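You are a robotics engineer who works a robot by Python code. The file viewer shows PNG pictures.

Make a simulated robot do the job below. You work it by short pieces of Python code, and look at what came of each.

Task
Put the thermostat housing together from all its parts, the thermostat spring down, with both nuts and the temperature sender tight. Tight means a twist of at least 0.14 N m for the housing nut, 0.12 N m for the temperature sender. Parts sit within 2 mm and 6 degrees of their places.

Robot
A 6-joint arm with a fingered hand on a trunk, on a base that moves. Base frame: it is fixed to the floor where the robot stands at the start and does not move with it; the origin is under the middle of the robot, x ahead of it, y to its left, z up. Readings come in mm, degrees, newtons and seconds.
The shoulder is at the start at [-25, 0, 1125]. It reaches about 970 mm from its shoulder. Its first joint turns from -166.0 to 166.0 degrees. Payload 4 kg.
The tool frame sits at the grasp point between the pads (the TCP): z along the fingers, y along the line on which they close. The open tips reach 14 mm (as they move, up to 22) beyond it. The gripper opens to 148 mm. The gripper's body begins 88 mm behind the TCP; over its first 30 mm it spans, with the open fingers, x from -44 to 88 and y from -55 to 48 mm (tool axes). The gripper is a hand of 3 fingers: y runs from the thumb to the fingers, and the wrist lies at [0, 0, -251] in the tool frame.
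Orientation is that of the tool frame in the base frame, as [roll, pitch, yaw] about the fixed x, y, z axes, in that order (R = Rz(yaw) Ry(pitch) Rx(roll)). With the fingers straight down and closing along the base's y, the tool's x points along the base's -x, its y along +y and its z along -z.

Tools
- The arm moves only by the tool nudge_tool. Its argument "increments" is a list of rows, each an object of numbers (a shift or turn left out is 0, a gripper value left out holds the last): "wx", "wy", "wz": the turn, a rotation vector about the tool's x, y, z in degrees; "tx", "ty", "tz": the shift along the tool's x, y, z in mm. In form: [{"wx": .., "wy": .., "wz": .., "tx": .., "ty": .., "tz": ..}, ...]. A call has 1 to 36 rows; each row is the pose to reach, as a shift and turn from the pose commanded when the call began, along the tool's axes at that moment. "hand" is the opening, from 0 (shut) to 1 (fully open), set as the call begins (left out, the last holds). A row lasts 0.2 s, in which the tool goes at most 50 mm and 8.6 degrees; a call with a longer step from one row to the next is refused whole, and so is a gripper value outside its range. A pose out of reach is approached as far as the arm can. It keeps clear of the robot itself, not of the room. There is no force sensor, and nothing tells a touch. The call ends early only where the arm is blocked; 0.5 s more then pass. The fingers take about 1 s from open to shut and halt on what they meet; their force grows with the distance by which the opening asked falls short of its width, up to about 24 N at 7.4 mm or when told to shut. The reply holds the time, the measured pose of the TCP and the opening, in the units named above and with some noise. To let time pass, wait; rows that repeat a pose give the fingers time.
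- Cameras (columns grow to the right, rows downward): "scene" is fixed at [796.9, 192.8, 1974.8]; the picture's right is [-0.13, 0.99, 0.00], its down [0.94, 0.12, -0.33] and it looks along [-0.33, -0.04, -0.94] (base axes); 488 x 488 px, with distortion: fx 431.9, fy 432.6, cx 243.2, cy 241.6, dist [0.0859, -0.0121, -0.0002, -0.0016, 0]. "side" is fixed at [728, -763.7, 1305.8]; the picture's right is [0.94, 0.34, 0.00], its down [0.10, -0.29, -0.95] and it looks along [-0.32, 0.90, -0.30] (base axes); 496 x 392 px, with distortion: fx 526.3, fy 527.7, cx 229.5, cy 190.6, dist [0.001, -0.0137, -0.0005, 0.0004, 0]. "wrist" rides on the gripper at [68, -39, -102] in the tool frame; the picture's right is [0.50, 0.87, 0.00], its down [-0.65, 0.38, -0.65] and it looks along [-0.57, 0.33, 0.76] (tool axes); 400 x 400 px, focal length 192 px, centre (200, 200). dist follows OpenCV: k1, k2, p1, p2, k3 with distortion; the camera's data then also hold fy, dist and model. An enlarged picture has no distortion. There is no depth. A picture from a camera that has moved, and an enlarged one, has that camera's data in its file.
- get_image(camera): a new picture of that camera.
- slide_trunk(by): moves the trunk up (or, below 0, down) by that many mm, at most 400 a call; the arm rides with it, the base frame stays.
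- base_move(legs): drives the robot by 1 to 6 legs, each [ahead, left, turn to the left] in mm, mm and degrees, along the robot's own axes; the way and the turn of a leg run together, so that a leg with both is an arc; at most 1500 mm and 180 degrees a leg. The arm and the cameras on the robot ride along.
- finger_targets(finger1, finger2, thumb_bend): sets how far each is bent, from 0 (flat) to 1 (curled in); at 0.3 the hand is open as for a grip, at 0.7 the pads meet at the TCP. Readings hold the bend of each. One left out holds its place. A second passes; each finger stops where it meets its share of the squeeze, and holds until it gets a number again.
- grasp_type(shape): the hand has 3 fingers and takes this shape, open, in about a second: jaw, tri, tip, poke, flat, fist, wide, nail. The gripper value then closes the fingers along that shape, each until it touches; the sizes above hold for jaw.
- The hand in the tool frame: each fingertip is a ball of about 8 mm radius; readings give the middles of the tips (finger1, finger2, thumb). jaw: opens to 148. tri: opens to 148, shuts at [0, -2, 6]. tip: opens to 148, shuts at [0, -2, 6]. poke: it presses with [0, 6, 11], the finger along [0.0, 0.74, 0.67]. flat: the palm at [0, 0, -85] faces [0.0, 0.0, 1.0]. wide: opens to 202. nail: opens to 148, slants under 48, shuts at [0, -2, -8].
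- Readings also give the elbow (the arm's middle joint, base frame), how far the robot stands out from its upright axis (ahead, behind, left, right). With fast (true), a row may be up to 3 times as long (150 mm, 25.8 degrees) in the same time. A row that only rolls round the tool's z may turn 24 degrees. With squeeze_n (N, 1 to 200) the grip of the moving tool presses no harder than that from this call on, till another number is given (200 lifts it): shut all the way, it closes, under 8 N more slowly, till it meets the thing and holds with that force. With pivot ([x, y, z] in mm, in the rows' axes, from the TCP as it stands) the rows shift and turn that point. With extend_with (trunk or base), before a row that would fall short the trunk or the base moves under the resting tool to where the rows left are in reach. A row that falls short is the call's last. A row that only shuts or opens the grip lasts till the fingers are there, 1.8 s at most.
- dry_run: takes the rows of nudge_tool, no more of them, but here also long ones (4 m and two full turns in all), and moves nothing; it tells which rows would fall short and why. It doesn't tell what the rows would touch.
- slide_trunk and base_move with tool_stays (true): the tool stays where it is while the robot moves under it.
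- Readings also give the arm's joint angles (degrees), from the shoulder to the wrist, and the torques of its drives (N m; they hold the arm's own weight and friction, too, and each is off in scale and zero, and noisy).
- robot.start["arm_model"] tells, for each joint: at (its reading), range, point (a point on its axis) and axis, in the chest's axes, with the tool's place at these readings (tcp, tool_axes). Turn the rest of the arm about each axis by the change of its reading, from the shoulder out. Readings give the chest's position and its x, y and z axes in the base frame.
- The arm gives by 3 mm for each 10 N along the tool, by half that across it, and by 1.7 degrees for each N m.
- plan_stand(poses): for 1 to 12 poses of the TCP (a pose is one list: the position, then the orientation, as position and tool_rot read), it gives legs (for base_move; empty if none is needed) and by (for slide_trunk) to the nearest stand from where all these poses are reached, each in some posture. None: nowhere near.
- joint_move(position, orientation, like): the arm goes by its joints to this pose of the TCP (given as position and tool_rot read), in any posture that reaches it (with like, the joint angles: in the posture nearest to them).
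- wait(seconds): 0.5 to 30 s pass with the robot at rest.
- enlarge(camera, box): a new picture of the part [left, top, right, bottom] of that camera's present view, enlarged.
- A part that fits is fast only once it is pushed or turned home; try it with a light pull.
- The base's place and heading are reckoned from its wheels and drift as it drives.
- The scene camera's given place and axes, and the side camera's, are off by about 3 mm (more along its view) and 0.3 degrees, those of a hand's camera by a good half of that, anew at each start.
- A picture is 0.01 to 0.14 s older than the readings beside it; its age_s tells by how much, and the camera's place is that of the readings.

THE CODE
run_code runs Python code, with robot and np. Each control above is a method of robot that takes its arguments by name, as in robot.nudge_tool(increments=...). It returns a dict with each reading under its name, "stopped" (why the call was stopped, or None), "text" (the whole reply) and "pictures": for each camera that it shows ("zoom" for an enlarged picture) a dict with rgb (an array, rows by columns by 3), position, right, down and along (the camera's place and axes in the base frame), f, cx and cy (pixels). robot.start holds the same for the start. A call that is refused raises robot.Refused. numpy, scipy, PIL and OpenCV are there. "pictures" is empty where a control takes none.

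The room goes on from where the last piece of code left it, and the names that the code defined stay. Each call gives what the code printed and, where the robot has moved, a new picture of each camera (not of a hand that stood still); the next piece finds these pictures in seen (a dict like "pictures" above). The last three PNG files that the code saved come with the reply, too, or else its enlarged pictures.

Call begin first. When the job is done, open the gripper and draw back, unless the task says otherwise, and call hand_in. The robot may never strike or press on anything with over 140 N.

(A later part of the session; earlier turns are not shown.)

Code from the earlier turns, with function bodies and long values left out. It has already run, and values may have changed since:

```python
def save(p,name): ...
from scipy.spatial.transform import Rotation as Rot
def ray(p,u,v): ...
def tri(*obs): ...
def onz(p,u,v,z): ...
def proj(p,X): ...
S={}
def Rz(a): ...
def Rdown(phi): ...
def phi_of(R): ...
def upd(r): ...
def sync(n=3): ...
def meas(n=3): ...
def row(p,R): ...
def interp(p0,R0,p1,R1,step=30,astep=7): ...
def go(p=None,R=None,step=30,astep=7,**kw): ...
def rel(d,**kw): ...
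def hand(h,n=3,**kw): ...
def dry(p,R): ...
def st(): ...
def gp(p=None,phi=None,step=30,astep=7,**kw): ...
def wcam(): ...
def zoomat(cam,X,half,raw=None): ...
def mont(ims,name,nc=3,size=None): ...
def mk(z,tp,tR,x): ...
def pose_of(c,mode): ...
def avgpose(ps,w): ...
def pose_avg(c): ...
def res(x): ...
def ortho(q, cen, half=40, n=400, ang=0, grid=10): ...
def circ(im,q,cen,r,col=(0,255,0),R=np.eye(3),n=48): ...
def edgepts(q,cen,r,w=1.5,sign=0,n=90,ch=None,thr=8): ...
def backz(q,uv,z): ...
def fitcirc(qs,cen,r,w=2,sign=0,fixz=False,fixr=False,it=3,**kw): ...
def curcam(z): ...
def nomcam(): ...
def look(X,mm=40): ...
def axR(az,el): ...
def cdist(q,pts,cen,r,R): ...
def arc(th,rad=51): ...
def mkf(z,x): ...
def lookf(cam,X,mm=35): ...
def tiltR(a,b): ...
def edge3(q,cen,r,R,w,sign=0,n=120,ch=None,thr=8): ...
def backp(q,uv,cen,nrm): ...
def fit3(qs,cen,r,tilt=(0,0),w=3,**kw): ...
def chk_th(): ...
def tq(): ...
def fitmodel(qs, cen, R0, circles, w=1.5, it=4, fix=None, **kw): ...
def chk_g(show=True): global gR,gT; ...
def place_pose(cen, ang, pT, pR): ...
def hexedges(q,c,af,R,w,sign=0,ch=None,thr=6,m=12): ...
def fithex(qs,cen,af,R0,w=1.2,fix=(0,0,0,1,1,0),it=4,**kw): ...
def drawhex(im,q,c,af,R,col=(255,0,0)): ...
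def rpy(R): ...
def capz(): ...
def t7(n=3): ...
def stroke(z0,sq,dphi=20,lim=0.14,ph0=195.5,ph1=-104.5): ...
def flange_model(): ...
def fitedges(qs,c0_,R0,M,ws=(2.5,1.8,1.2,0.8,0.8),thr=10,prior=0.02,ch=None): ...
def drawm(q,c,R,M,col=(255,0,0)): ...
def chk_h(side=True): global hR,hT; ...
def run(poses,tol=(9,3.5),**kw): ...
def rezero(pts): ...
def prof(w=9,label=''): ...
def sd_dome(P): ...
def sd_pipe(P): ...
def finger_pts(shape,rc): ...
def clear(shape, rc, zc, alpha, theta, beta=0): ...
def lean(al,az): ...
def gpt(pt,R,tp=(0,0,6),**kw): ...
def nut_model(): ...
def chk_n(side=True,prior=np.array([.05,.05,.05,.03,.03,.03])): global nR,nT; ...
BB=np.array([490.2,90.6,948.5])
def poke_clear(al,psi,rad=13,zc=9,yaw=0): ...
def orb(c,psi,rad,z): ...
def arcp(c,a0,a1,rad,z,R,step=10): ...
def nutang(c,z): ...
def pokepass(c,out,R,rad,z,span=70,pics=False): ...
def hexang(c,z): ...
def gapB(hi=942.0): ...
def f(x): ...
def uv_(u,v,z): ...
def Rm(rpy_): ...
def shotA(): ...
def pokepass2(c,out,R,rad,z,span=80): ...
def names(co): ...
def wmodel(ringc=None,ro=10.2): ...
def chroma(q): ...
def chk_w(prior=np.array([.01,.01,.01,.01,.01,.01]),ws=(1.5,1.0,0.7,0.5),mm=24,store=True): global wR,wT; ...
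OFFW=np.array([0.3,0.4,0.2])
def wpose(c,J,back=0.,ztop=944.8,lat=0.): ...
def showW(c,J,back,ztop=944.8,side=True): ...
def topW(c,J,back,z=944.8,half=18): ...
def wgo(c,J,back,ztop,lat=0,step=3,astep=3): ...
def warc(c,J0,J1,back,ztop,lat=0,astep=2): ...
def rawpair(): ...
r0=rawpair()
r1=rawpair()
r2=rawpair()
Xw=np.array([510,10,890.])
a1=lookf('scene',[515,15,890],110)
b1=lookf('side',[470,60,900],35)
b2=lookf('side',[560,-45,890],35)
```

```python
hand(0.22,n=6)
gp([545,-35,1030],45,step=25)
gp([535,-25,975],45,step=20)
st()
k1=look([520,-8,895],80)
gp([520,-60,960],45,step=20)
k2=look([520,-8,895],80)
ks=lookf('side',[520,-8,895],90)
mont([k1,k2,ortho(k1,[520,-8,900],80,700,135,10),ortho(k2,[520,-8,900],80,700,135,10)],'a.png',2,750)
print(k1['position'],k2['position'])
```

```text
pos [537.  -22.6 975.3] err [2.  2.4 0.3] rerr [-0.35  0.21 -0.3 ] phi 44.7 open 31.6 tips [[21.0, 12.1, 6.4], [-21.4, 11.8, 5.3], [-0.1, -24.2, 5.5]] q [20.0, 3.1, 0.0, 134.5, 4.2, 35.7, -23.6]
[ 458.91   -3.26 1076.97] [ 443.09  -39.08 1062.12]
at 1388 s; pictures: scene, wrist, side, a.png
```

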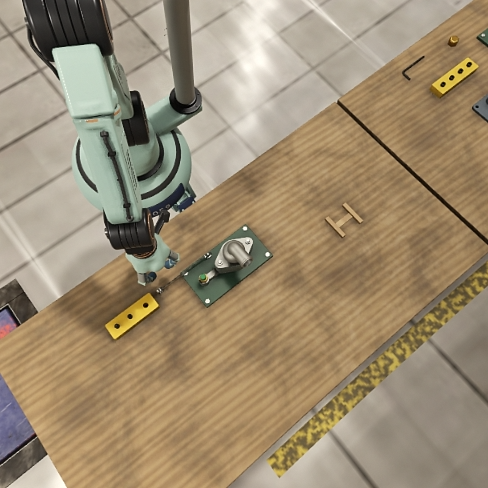

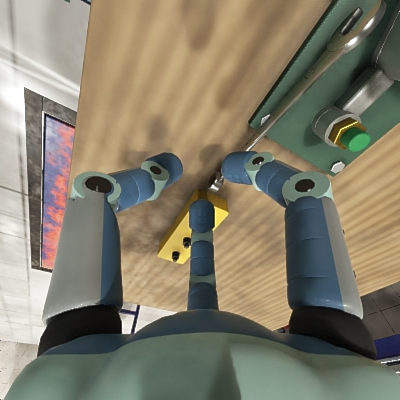

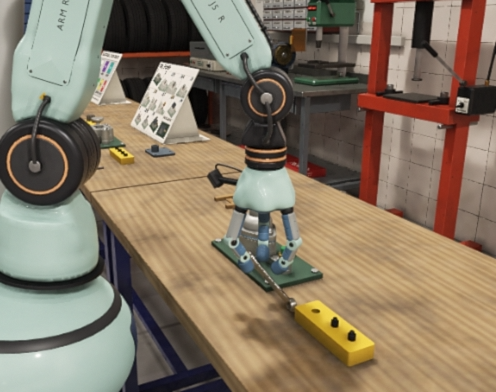

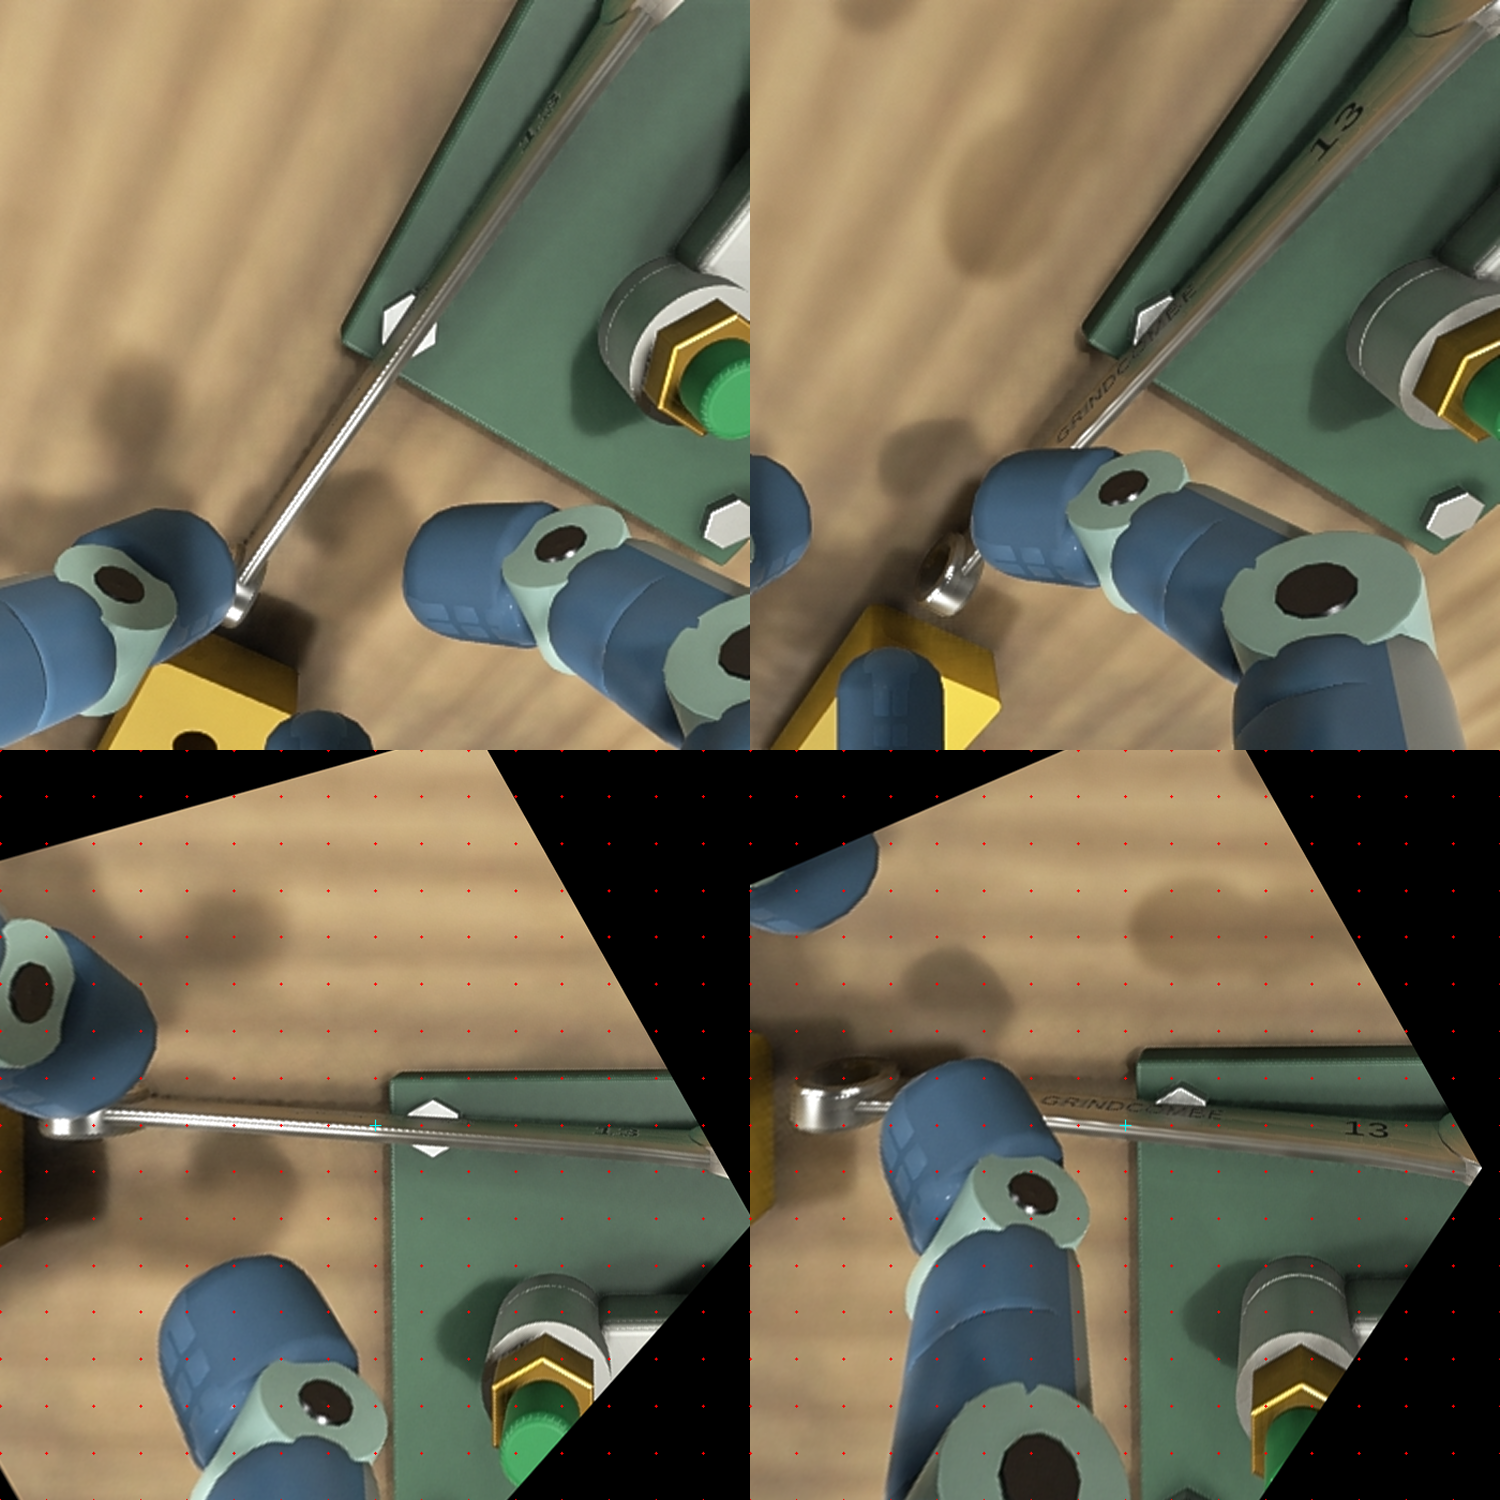

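```python
sc=lookf('scene',[500,80,887],130)
hand(0.16,n=6)
eS=Rz(133)[:,0]; eT=Rz(43)[:,0]
H0=np.array([520,-8,0.])+1.4*Rz(45)[:,0]
Gp=H0-12*eS
# handle plane at tool y=-4.9 for this opening
gp(np.r_[(Gp+4.6*eT-OFFW)[:2],960],43,step=20)
gp(np.r_[(Gp+4.6*eT-OFFW)[:2],920],43,step=10)
k1=look(np.r_[Gp[:2],900],35); ks=lookf('side',np.r_[Gp[:2],905],40)
st()
mont([ortho(sc,[500,80,887],130,780,45,10),ortho(k1,np.r_[Gp[:2],899.5],30,600,133,5),ks],'a.png',2,780)
```

```text
pos [533.1 -11.5 921.2] err [0.86 1.55 1.2 ] rerr [0.01 0.42 0.2 ] phi 43.2 open 24.0 tips [[17.0, 9.9, 4.6], [-17.5, 10.4, 5.5], [-0.3, -19.5, 5.8]] q [17.6, 11.4, 0.0, 136.2, 5.7, 25.6, -21.5]
at 1392 s; pictures: scene, wrist, side, a.png
```

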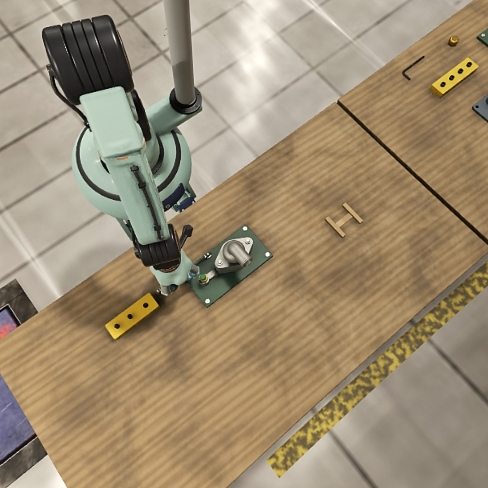

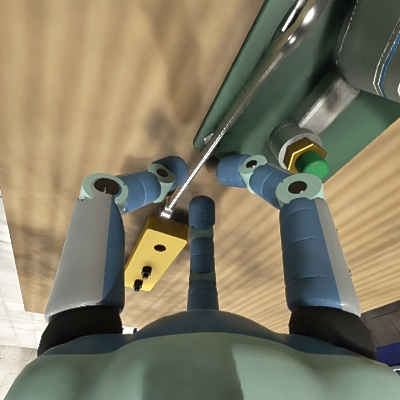

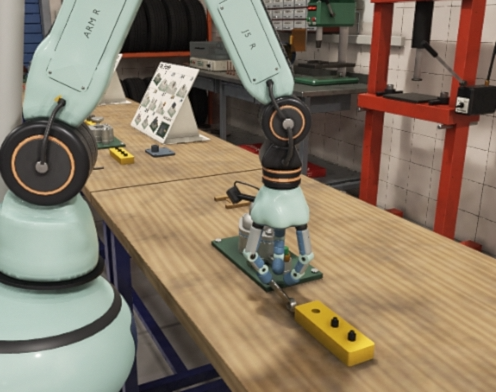

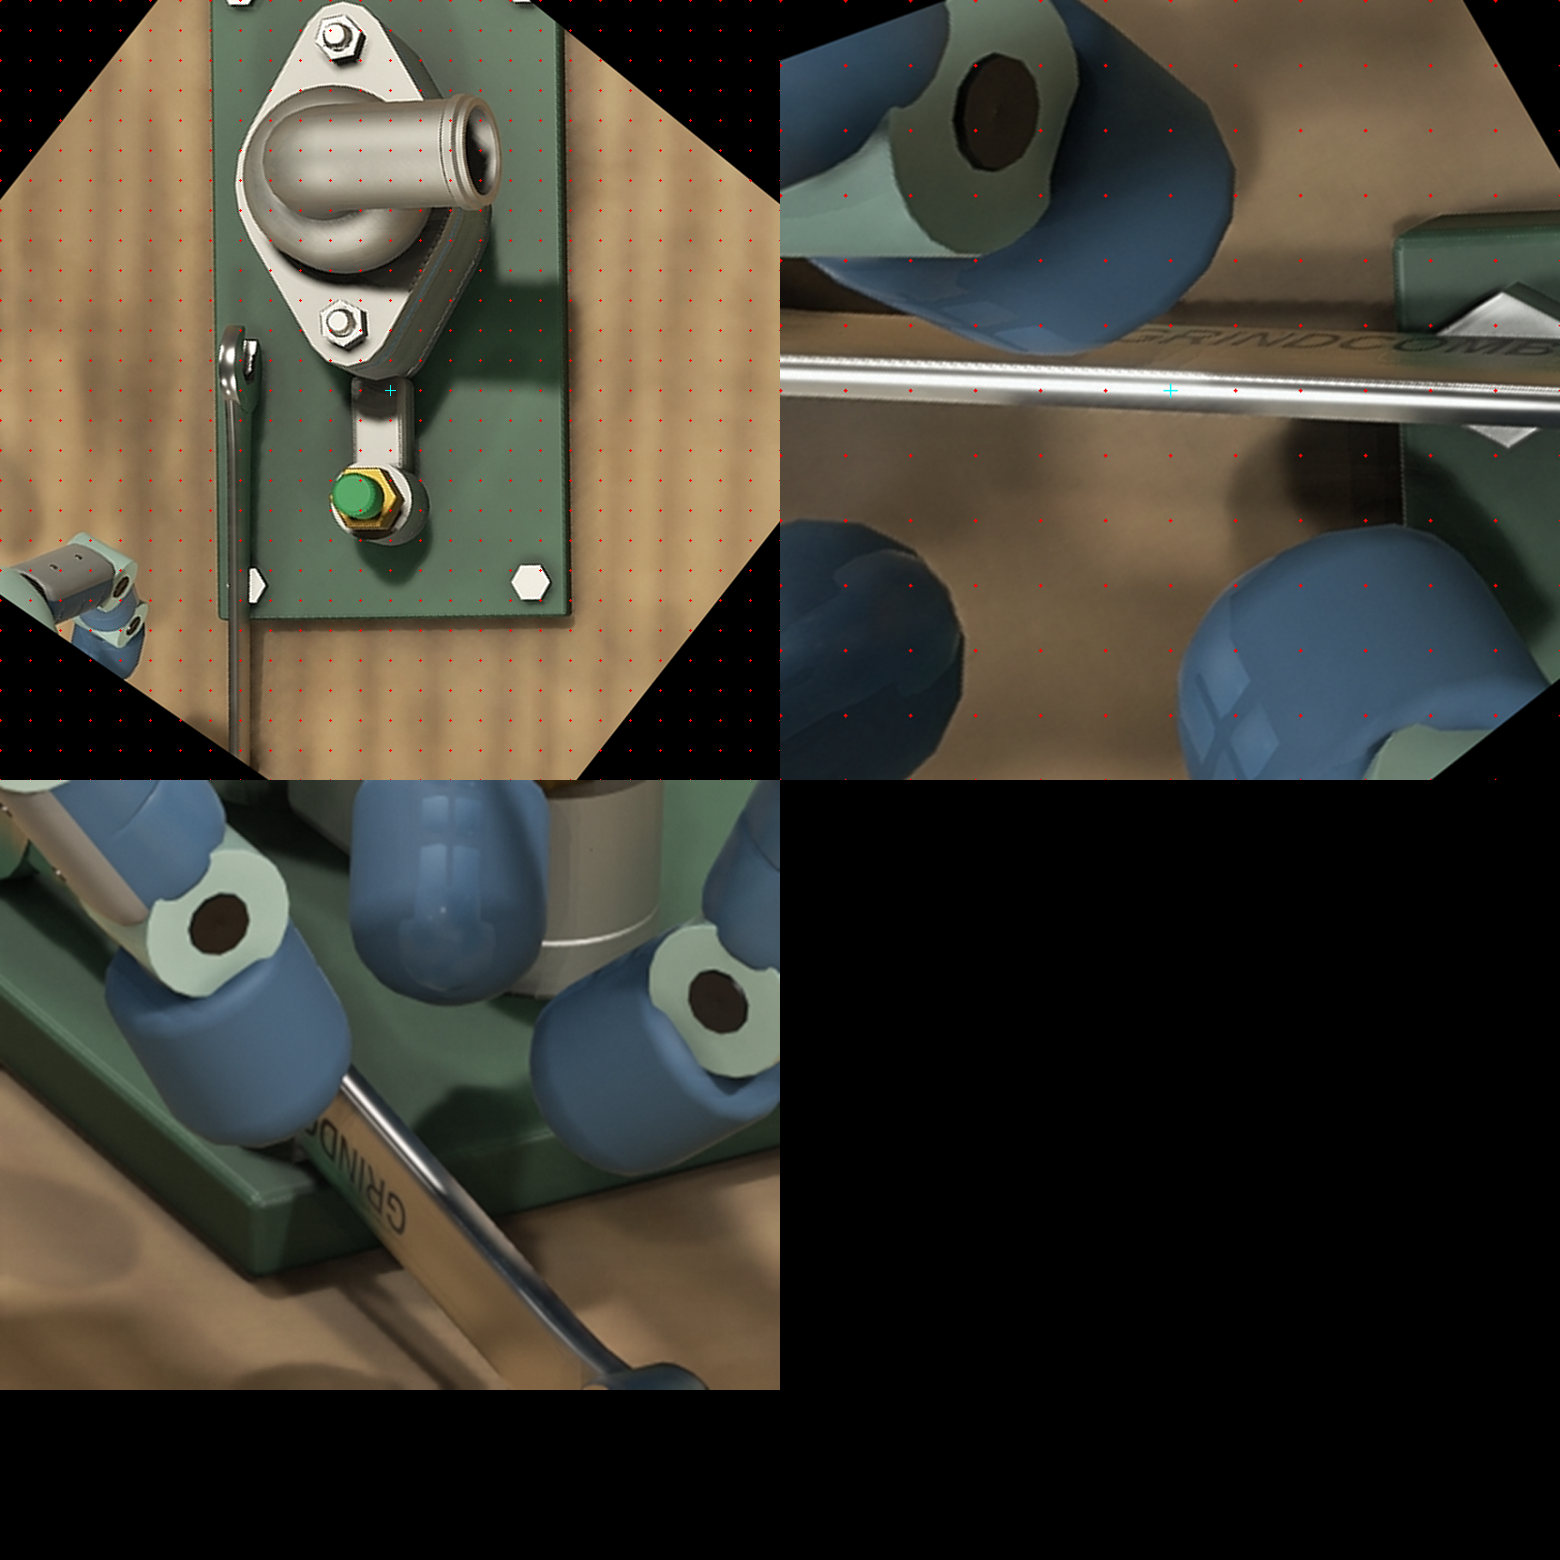

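```python
Gp=H0-17*eS
gp(np.r_[(Gp+4.6*eT-OFFW)[:2],912],43,step=4)
t0=np.mean([ (upd(robot.wait(seconds=0.5)),tq())[1] for _ in range(2)],0)
for z in (908,905.5,903.5,902,901):
    gp(np.r_[S['p'][:2],z],43,step=2); dt=tq()-t0; print(z,np.round(dt,2))
    if dt[1]+dt[3]>2.0: print('contact'); break
k1=look(np.r_[Gp[:2],897],35); ks=lookf('side',np.r_[Gp[:2],905],50)
mont([k1,ks],'a.png',2,780)
```

```text
908 [-0.2   0.14 -0.06  0.06  0.04 -0.06 -0.02]
905.5 [-0.13 -0.39  0.04  0.31  0.01 -0.05  0.02]
903.5 [ 0.37 -0.34  0.27  0.48  0.02  0.12 -0.02]
902 [ 1.02  1.72  0.    1.52 -0.14  0.05 -0.01]
contact
at 1396 s; pictures: scene, wrist, side, a.png
```

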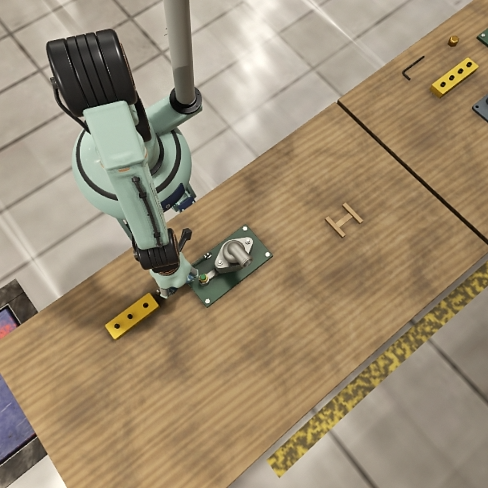

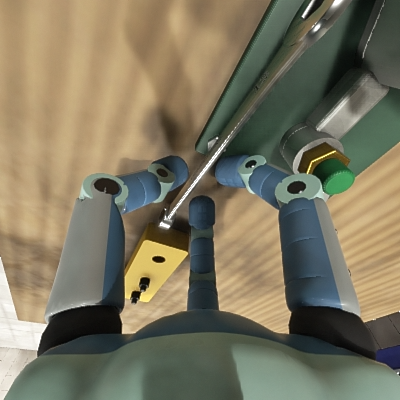

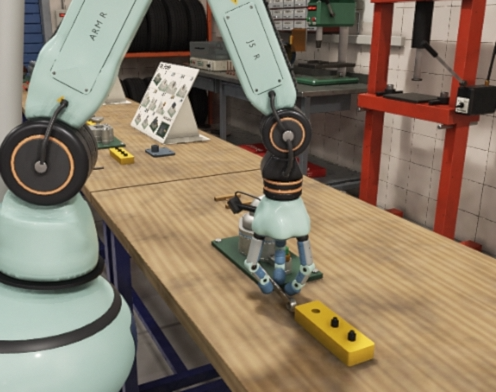

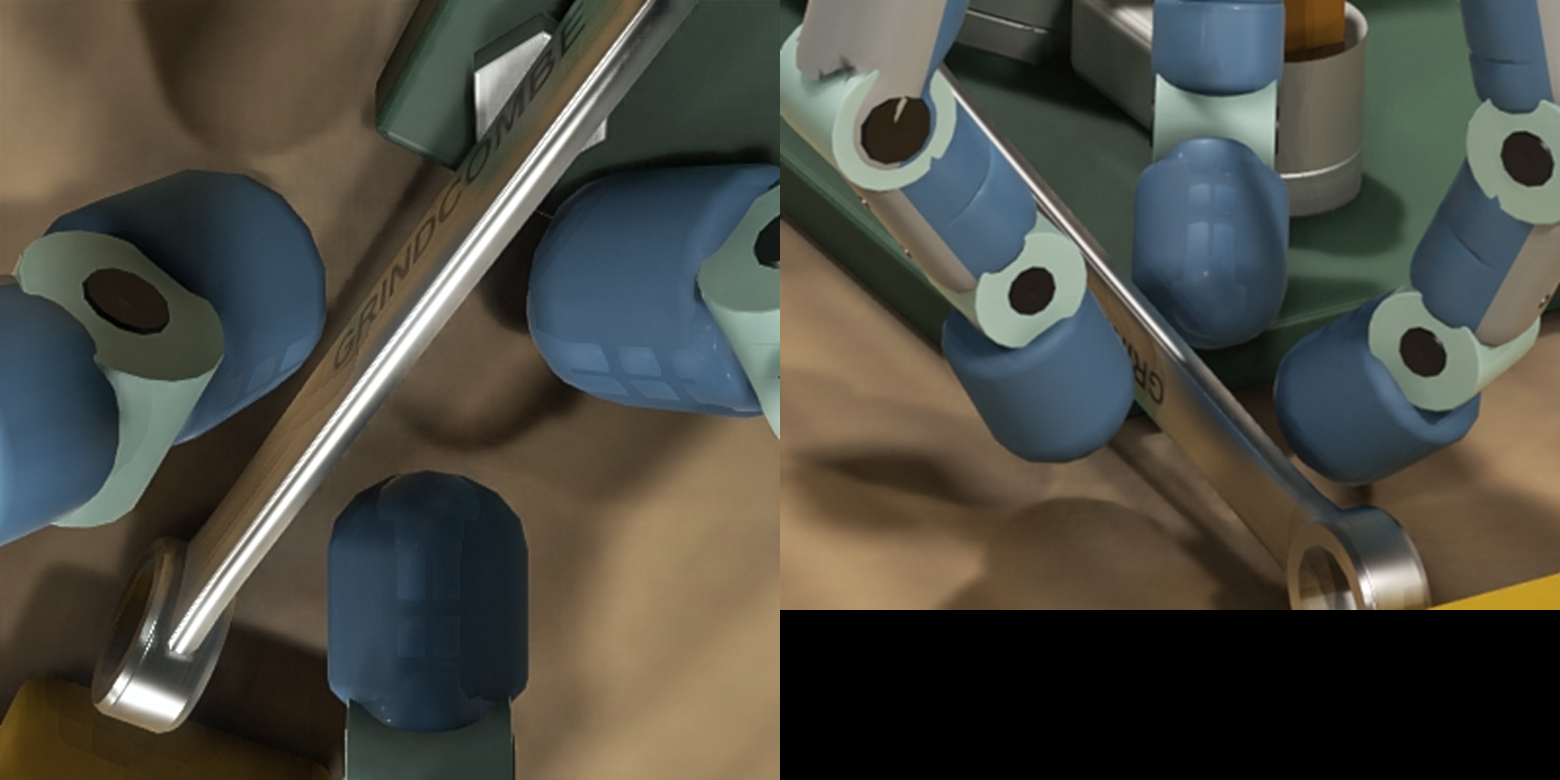

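```python
Gp=H0-19*eS
gp(np.r_[(Gp+4.2*eT-OFFW)[:2],903],43,step=2)
hand(0.115,n=6); print(S['r']['opening'],S['r']['fingertips'],np.round(tq()-t0,2))
for z in (901.5,900,898.8):
    gp(np.r_[(Gp+3.8*eT-OFFW)[:2],z],43,step=2); dt=tq()-t0; print(z,np.round(dt,2))
    if dt[1]+dt[3]>2.0: print('contact'); break
k0=look(np.r_[Gp[:2],895],35)
hand(0,n=8,squeeze_n=12); print(S['r']['opening'],S['r']['fingertips'],np.round(tq()-t0,2))
k1=look(np.r_[Gp[:2],895],35); ks=lookf('side',np.r_[Gp[:2],900],50)
mont([k0,k1,ks],'a.png',2,700)
```

```text
15.9 [[11.7, 6.8, 5.3], [-11.5, 6.6, 4.9], [0.1, -14.1, 4.8]] [ 0.22 -0.05 -0.07 -0.    0.02 -0.05 -0.02]
901.5 [-0.44  0.33 -0.29  0.1   0.06  0.07  0.05]
900 [ 0.32  1.03  0.06  0.73  0.06  0.03 -0.02]
898.8 [ 0.28  2.08  0.04  1.04  0.06  0.06 -0.02]
contact
3.9 [[6.2, 5.3, 5.2], [-4.3, 4.9, 4.9], [0.3, -9.9, 6.0]] [ 0.29 -0.59  0.05  0.06  0.01 -0.02  0.02]
at 1403 s; pictures: scene, wrist, side, a.png
```

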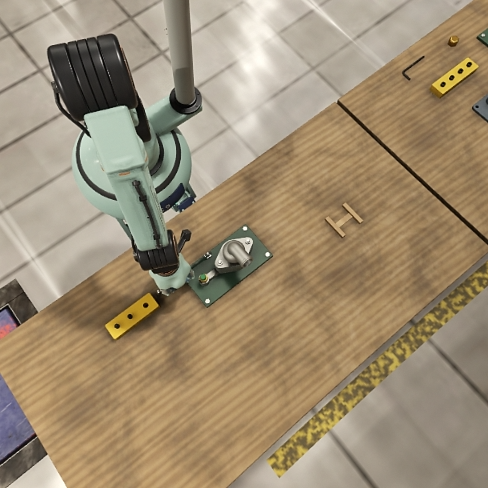

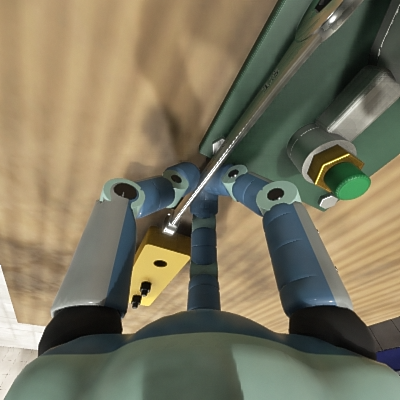

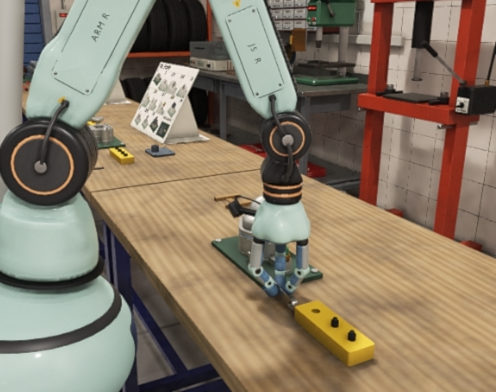

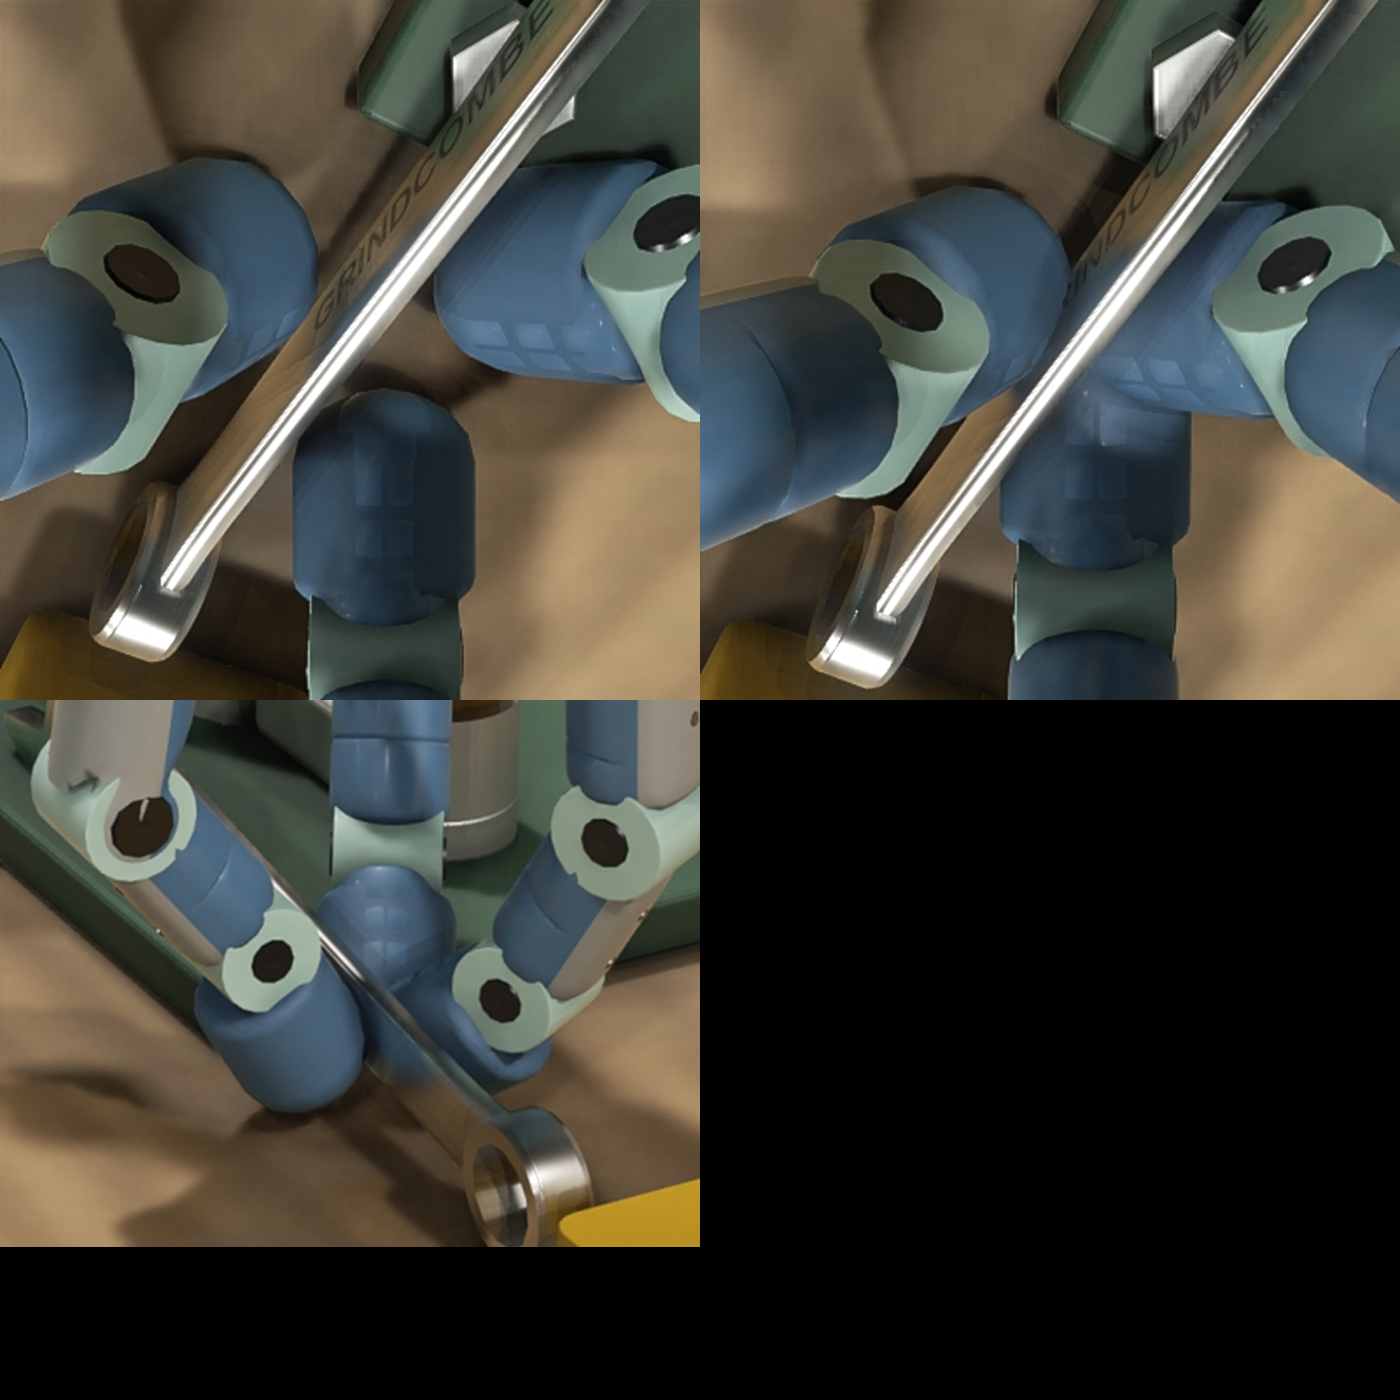

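```python
hand(0,n=4,squeeze_n=20)
def sidew(): return lookf('side',np.r_[(H0+20*eS)[:2],900],75)
ims=[sidew()]
rel([0,0,7],step=2); ims.append(sidew()); print(S['r']['opening'],S['r']['fingertips'])
w_a=robot.get_image(camera='wrist')['pictures']['wrist']['rgb']
upd(robot.wait(seconds=5)); ims.append(sidew()); print(S['r']['opening'],S['r']['fingertips'])
w_b=robot.get_image(camera='wrist')['pictures']['wrist']['rgb']
mont(ims+[w_a,w_b],'a.png',3,520)
```

```text
3.4 [[4.7, 4.9, 3.7], [-4.3, 4.9, 4.9], [0.3, -9.9, 6.0]]
3.5 [[4.7, 4.9, 3.7], [-4.3, 4.9, 4.9], [-0.2, -9.8, 4.9]]
at 1410 s; pictures: scene, wrist, side, a.png
```

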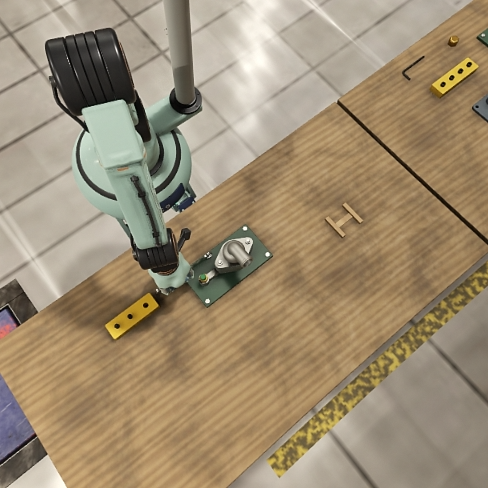

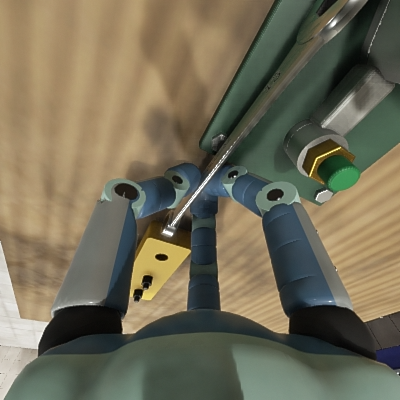

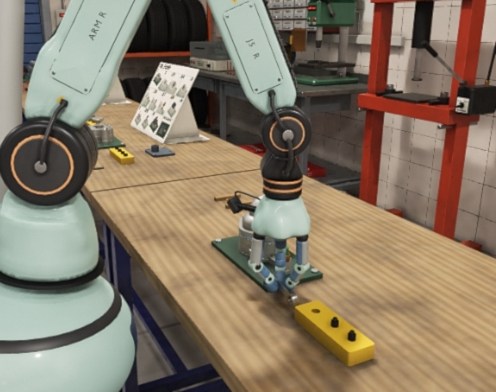

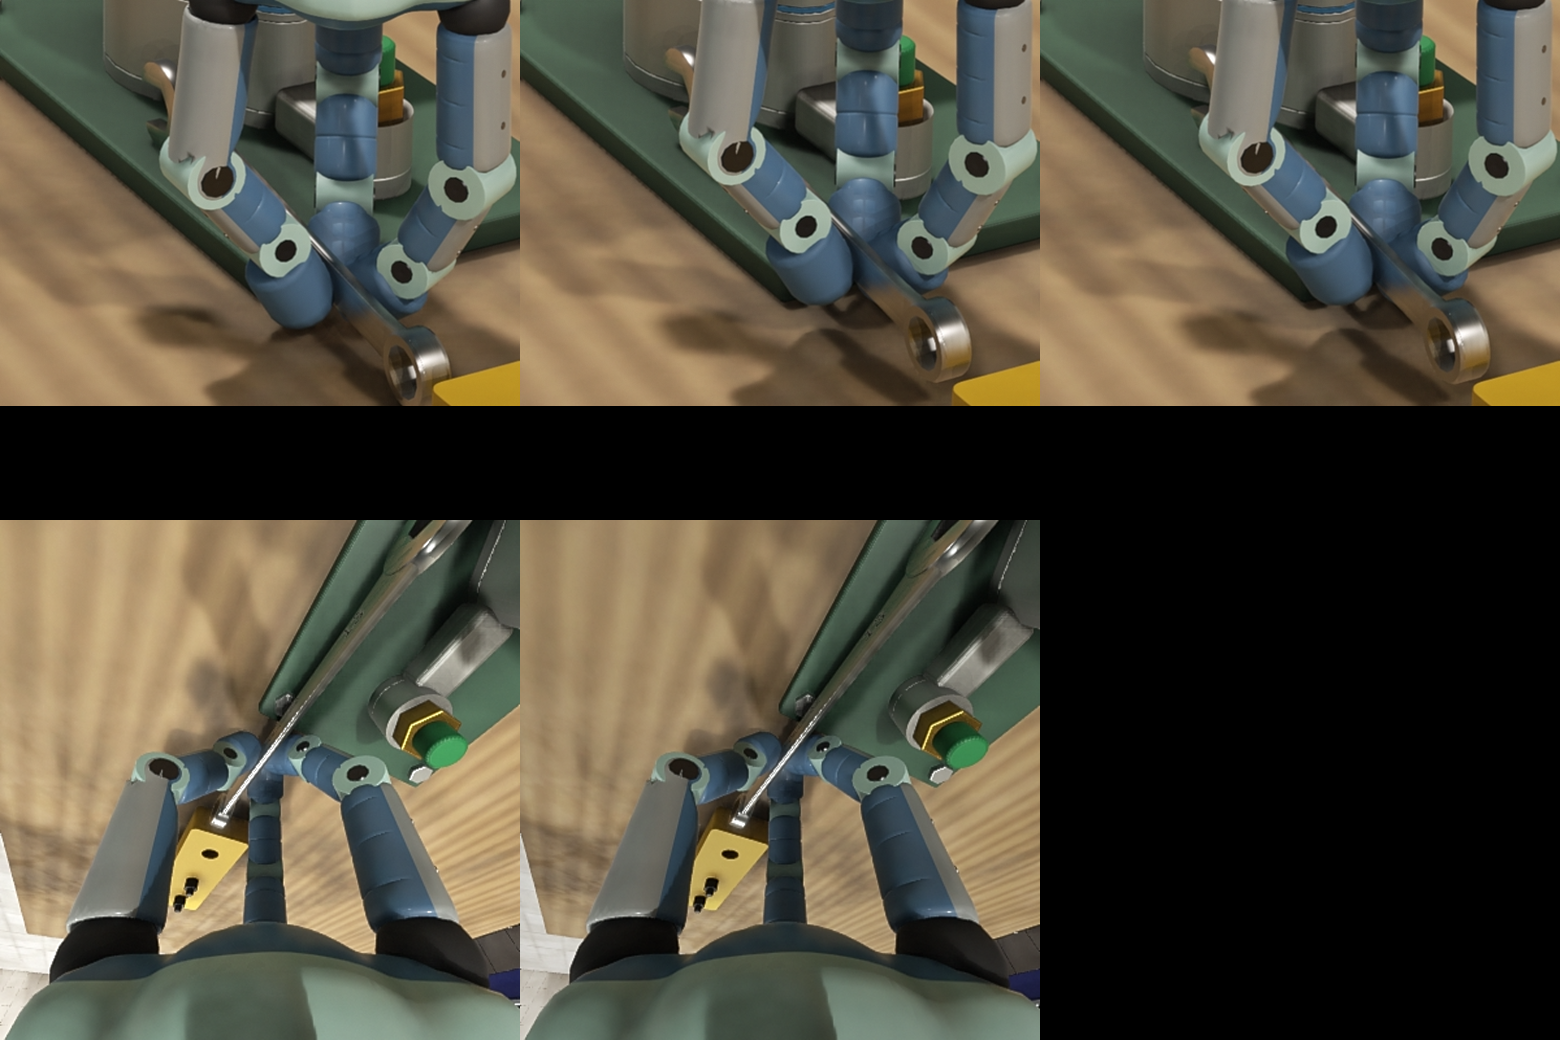

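```python
HT=np.array([106,-2.5,-0.6])   # head centre in the tool frame
def PL(t_,s_,z): return np.array([500,80,0.])+t_*Rz(45)[:,0]+s_*Rz(135)[:,0]+[0,0,z]
def hpose(hp,head_az,tilt=0,pitch=0):
    R=Rdown(head_az-90); ax=Rz(head_az)[:,0]
    R=Rot.from_rotvec(np.radians(-pitch)*Rz(head_az+90)[:,0]).as_matrix()@lean(tilt,head_az-90)@R
    return np.array(hp)-R@HT,R
def chkopen(lo,hi=99):
    o=S['r']['opening']
    if not lo<=o<=hi: raise RuntimeError('opening %.1f'%o)
hp=S['p']+S['R']@HT; d_=hp-[500,80,0]; print(hp,d_@Rz(45)[:,0],d_@Rz(135)[:,0])
rel([0,0,32],step=8); chkopen(2.5)
hz_=hp[2]+32
go(*hpose(PL(-45,-50,hz_),150),step=14,astep=4); chkopen(2.5)
go(*hpose(PL(-20,-85,hz_),175),step=14,astep=4); chkopen(2.5)
go(*hpose(PL(30,-85,hz_-10),205),step=14,astep=4); chkopen(2.5)
go(*hpose(PL(50,-45,hz_-18),225),step=14,astep=4); chkopen(2.5)
st()
s1=lookf('side',PL(110,-40,905),110)
mont([s1],'a.png',1,900)
```

```text
[462.31  57.1  906.4 ] -42.842771579273375 10.463389558682254
pos [642.9 160.1 919.3] err [ 2.54 -0.16 -0.5 ] rerr [-0.14  0.28 -0.3 ] phi 134.7 open 4.0 tips [[4.7, 4.9, 3.7], [-4.3, 4.9, 4.9], [-0.2, -9.8, 4.9]] q [5.8, 30.4, 0.0, 99.0, 1.2, 43.3, -96.9]
at 1418 s; pictures: scene, wrist, side, a.png
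```

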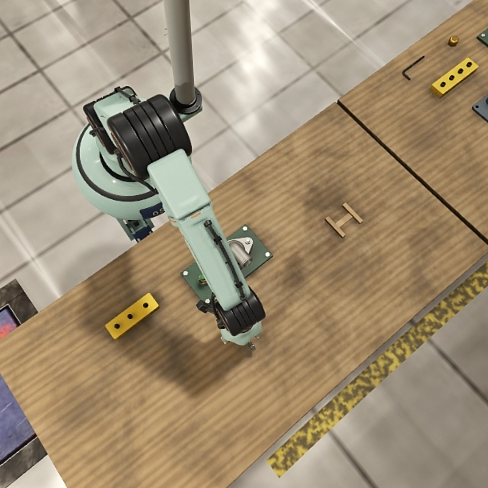

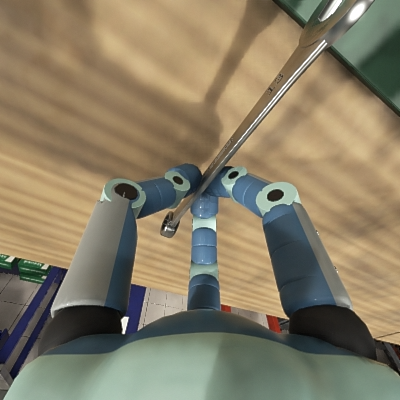

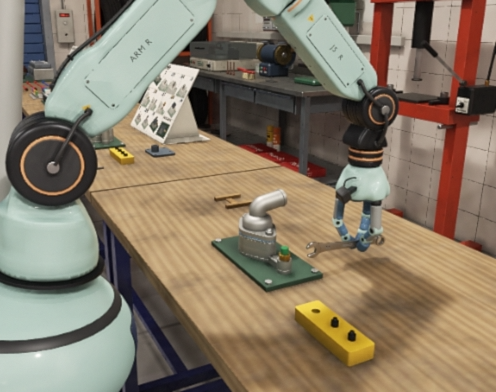

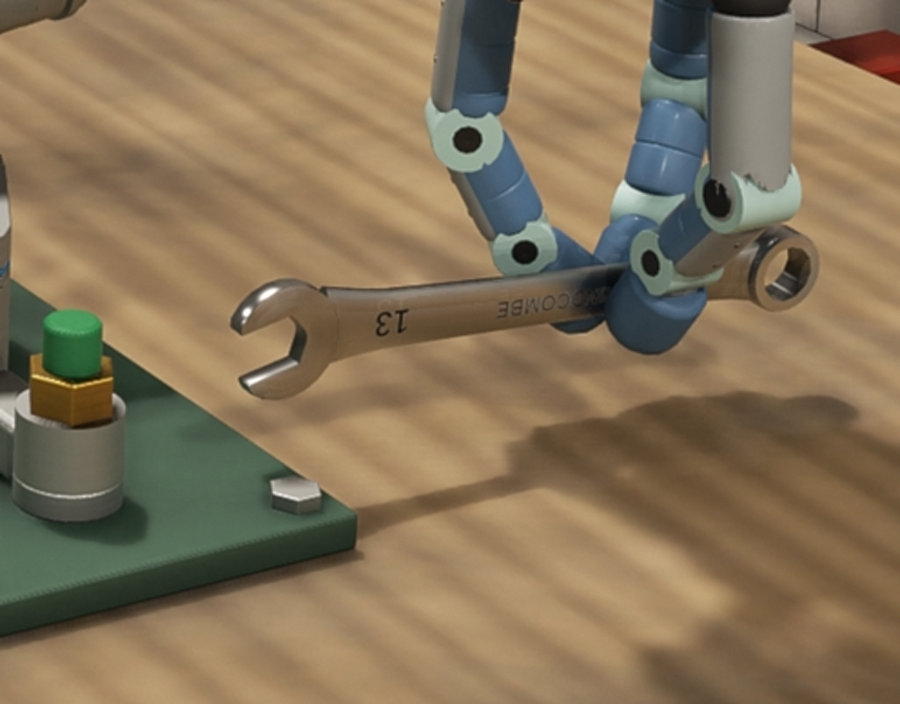

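```python
def onplane(q,u_,v_,p0,n):
    o,d=ray(q,u_,v_); return o+d*((p0-o)@n)/(d@n)
sc_=s1['rgb'].shape[1]/900
n_=S['R'][:,1]; pA=S['p']+OFFW
hc=onplane(s1,281*sc_,339*sc_,pA+n_*(-2.5-2.7),n_); rc=onplane(s1,785*sc_,270*sc_,pA+n_*(-2.5-4.5),n_)
hT_=S['R'].T@(hc-pA); rT_=S['R'].T@(rc-pA); print(hc,rc,hT_,rT_,np.linalg.norm(hc-rc))
HT=np.array([hT_[0],-2.5,hT_[2]+0.7]); RT_=np.array([rT_[0],-2.5,rT_[2]+0.7])
best=min(np.arange(-3,6,0.1),key=lambda pt:abs((hpose(PL(47,-35,901.5),225,28,pt)[0]+hpose(PL(47,-35,901.5),225,28,pt)[1]@RT_)[2]-889.8))
print('pitch',best)
p_,R_=hpose(PL(47,-35,901.5+7),225,28,best); print(p_, [ (p_+R_@np.array(t_))[2] for t_ in S['r']['fingertips']])
go(p_,R_,step=8,astep=4); chkopen(2.5)
s1=lookf('side',PL(110,-35,900),100)
mont([s1],'a.png',1,900); st()
```

```text
[572.09  84.73 922.61] [681.59 191.69 911.69] [102.18  -5.2   -2.61] [-50.89  -7.     8.31] 153.4620081780904
pitch 0.8000000000000034
[629.27 161.63 904.21] [np.float64(898.7133192058849), np.float64(897.5282257508314), np.float64(904.4860299587509)]
pos [631.  163.1 905.2] err [1.73 1.47 0.99] rerr [ 0.07  0.21 -0.1 ] phi 135.4 open 4.0 tips [[5.3, 5.8, 4.2], [-4.3, 4.9, 4.9], [-0.2, -9.8, 4.9]] q [-8.4, 34.6, 0.0, 100.3, -38.8, 49.7, -53.6]
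at 1420 s; pictures: scene, wrist, side, a.png
```

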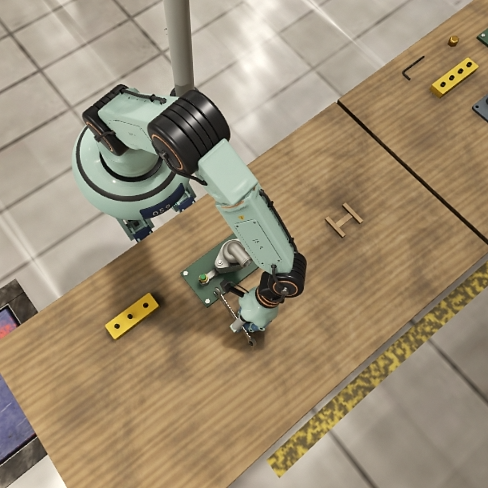

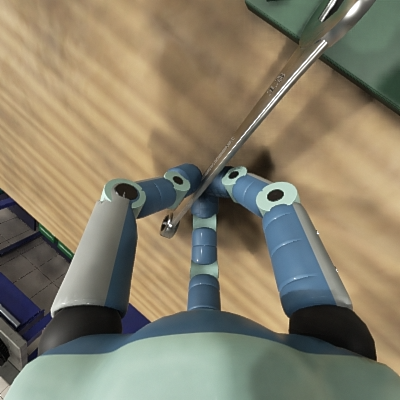

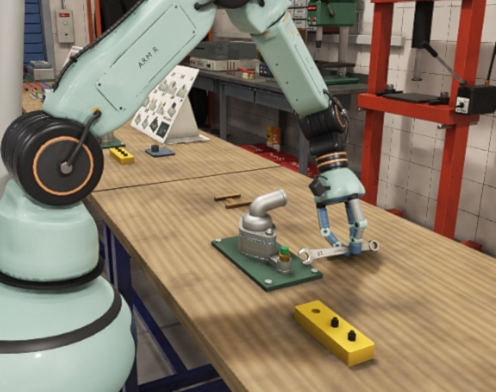

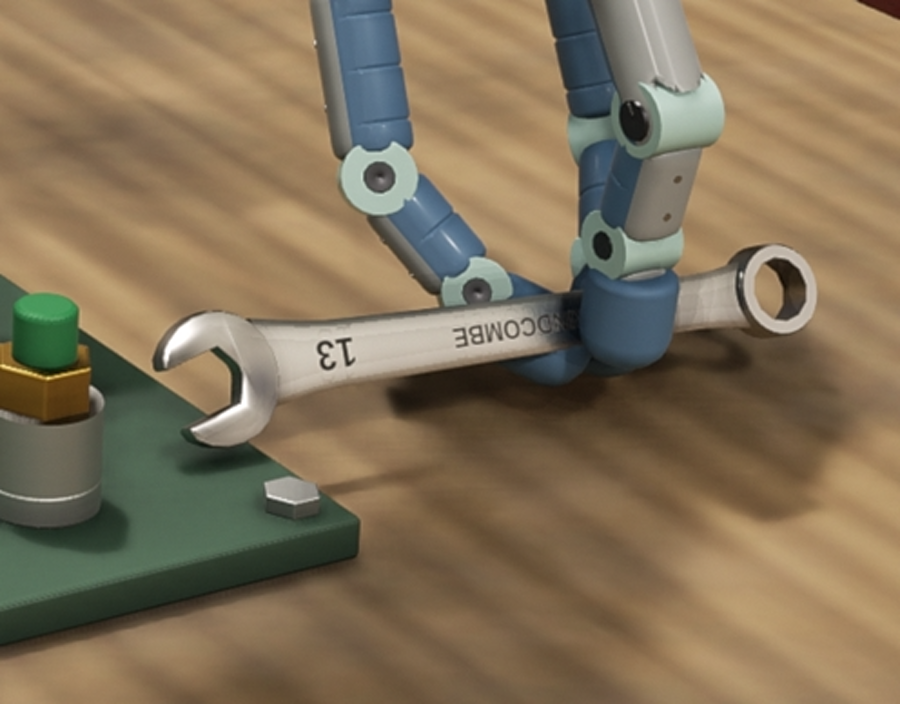

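```python
t0=np.mean([ (upd(robot.wait(seconds=0.5)),tq())[1] for _ in range(2)],0)
for k,dz in enumerate([-3,-2,-1.2,-1,-1,-1]):
    rel([0,0,dz],step=2); dt=tq()-t0; print(k,round(S['p'][2],1),np.round(dt,2))
    if dt[1]+dt[3]>1.8: print('contact'); break
ims=[lookf('side',PL(110,-35,895),100)]
hand(0.07,n=5); ims.append(lookf('side',PL(110,-35,895),100))
rel([0,0,1.5],step=1)
hand(0.13,n=5); ims.append(lookf('side',PL(110,-35,895),100)); print(np.round(tq()-t0,2),S['r']['fingertips'])
mont(ims,'a.png',2,750)
```

```text
0 901.2 [ 0.04  0.02 -0.08 -0.07  0.04  0.01 -0.  ]
1 899.2 [-0.2   0.3  -0.14  0.17  0.04 -0.02  0.  ]
2 898.0 [-0.17 -0.02 -0.14  0.17  0.05  0.01  0.03]
3 897.0 [-0.18 -0.27 -0.1   0.12  0.06 -0.03  0.02]
4 896.0 [-0.17  1.06 -0.06  0.68  0.24 -0.12  0.02]
5 895.0 [-0.19  2.79 -0.08  1.38  0.44 -0.36  0.03]
contact
[ 0.34  5.5  -0.18  2.36  0.57 -0.57 -0.02] [[17.2, 9.4, 7.2], [-17.1, 8.6, 6.2], [0.1, -17.1, 5.9]]
at 1430 s; pictures: scene, wrist, side, a.png
```

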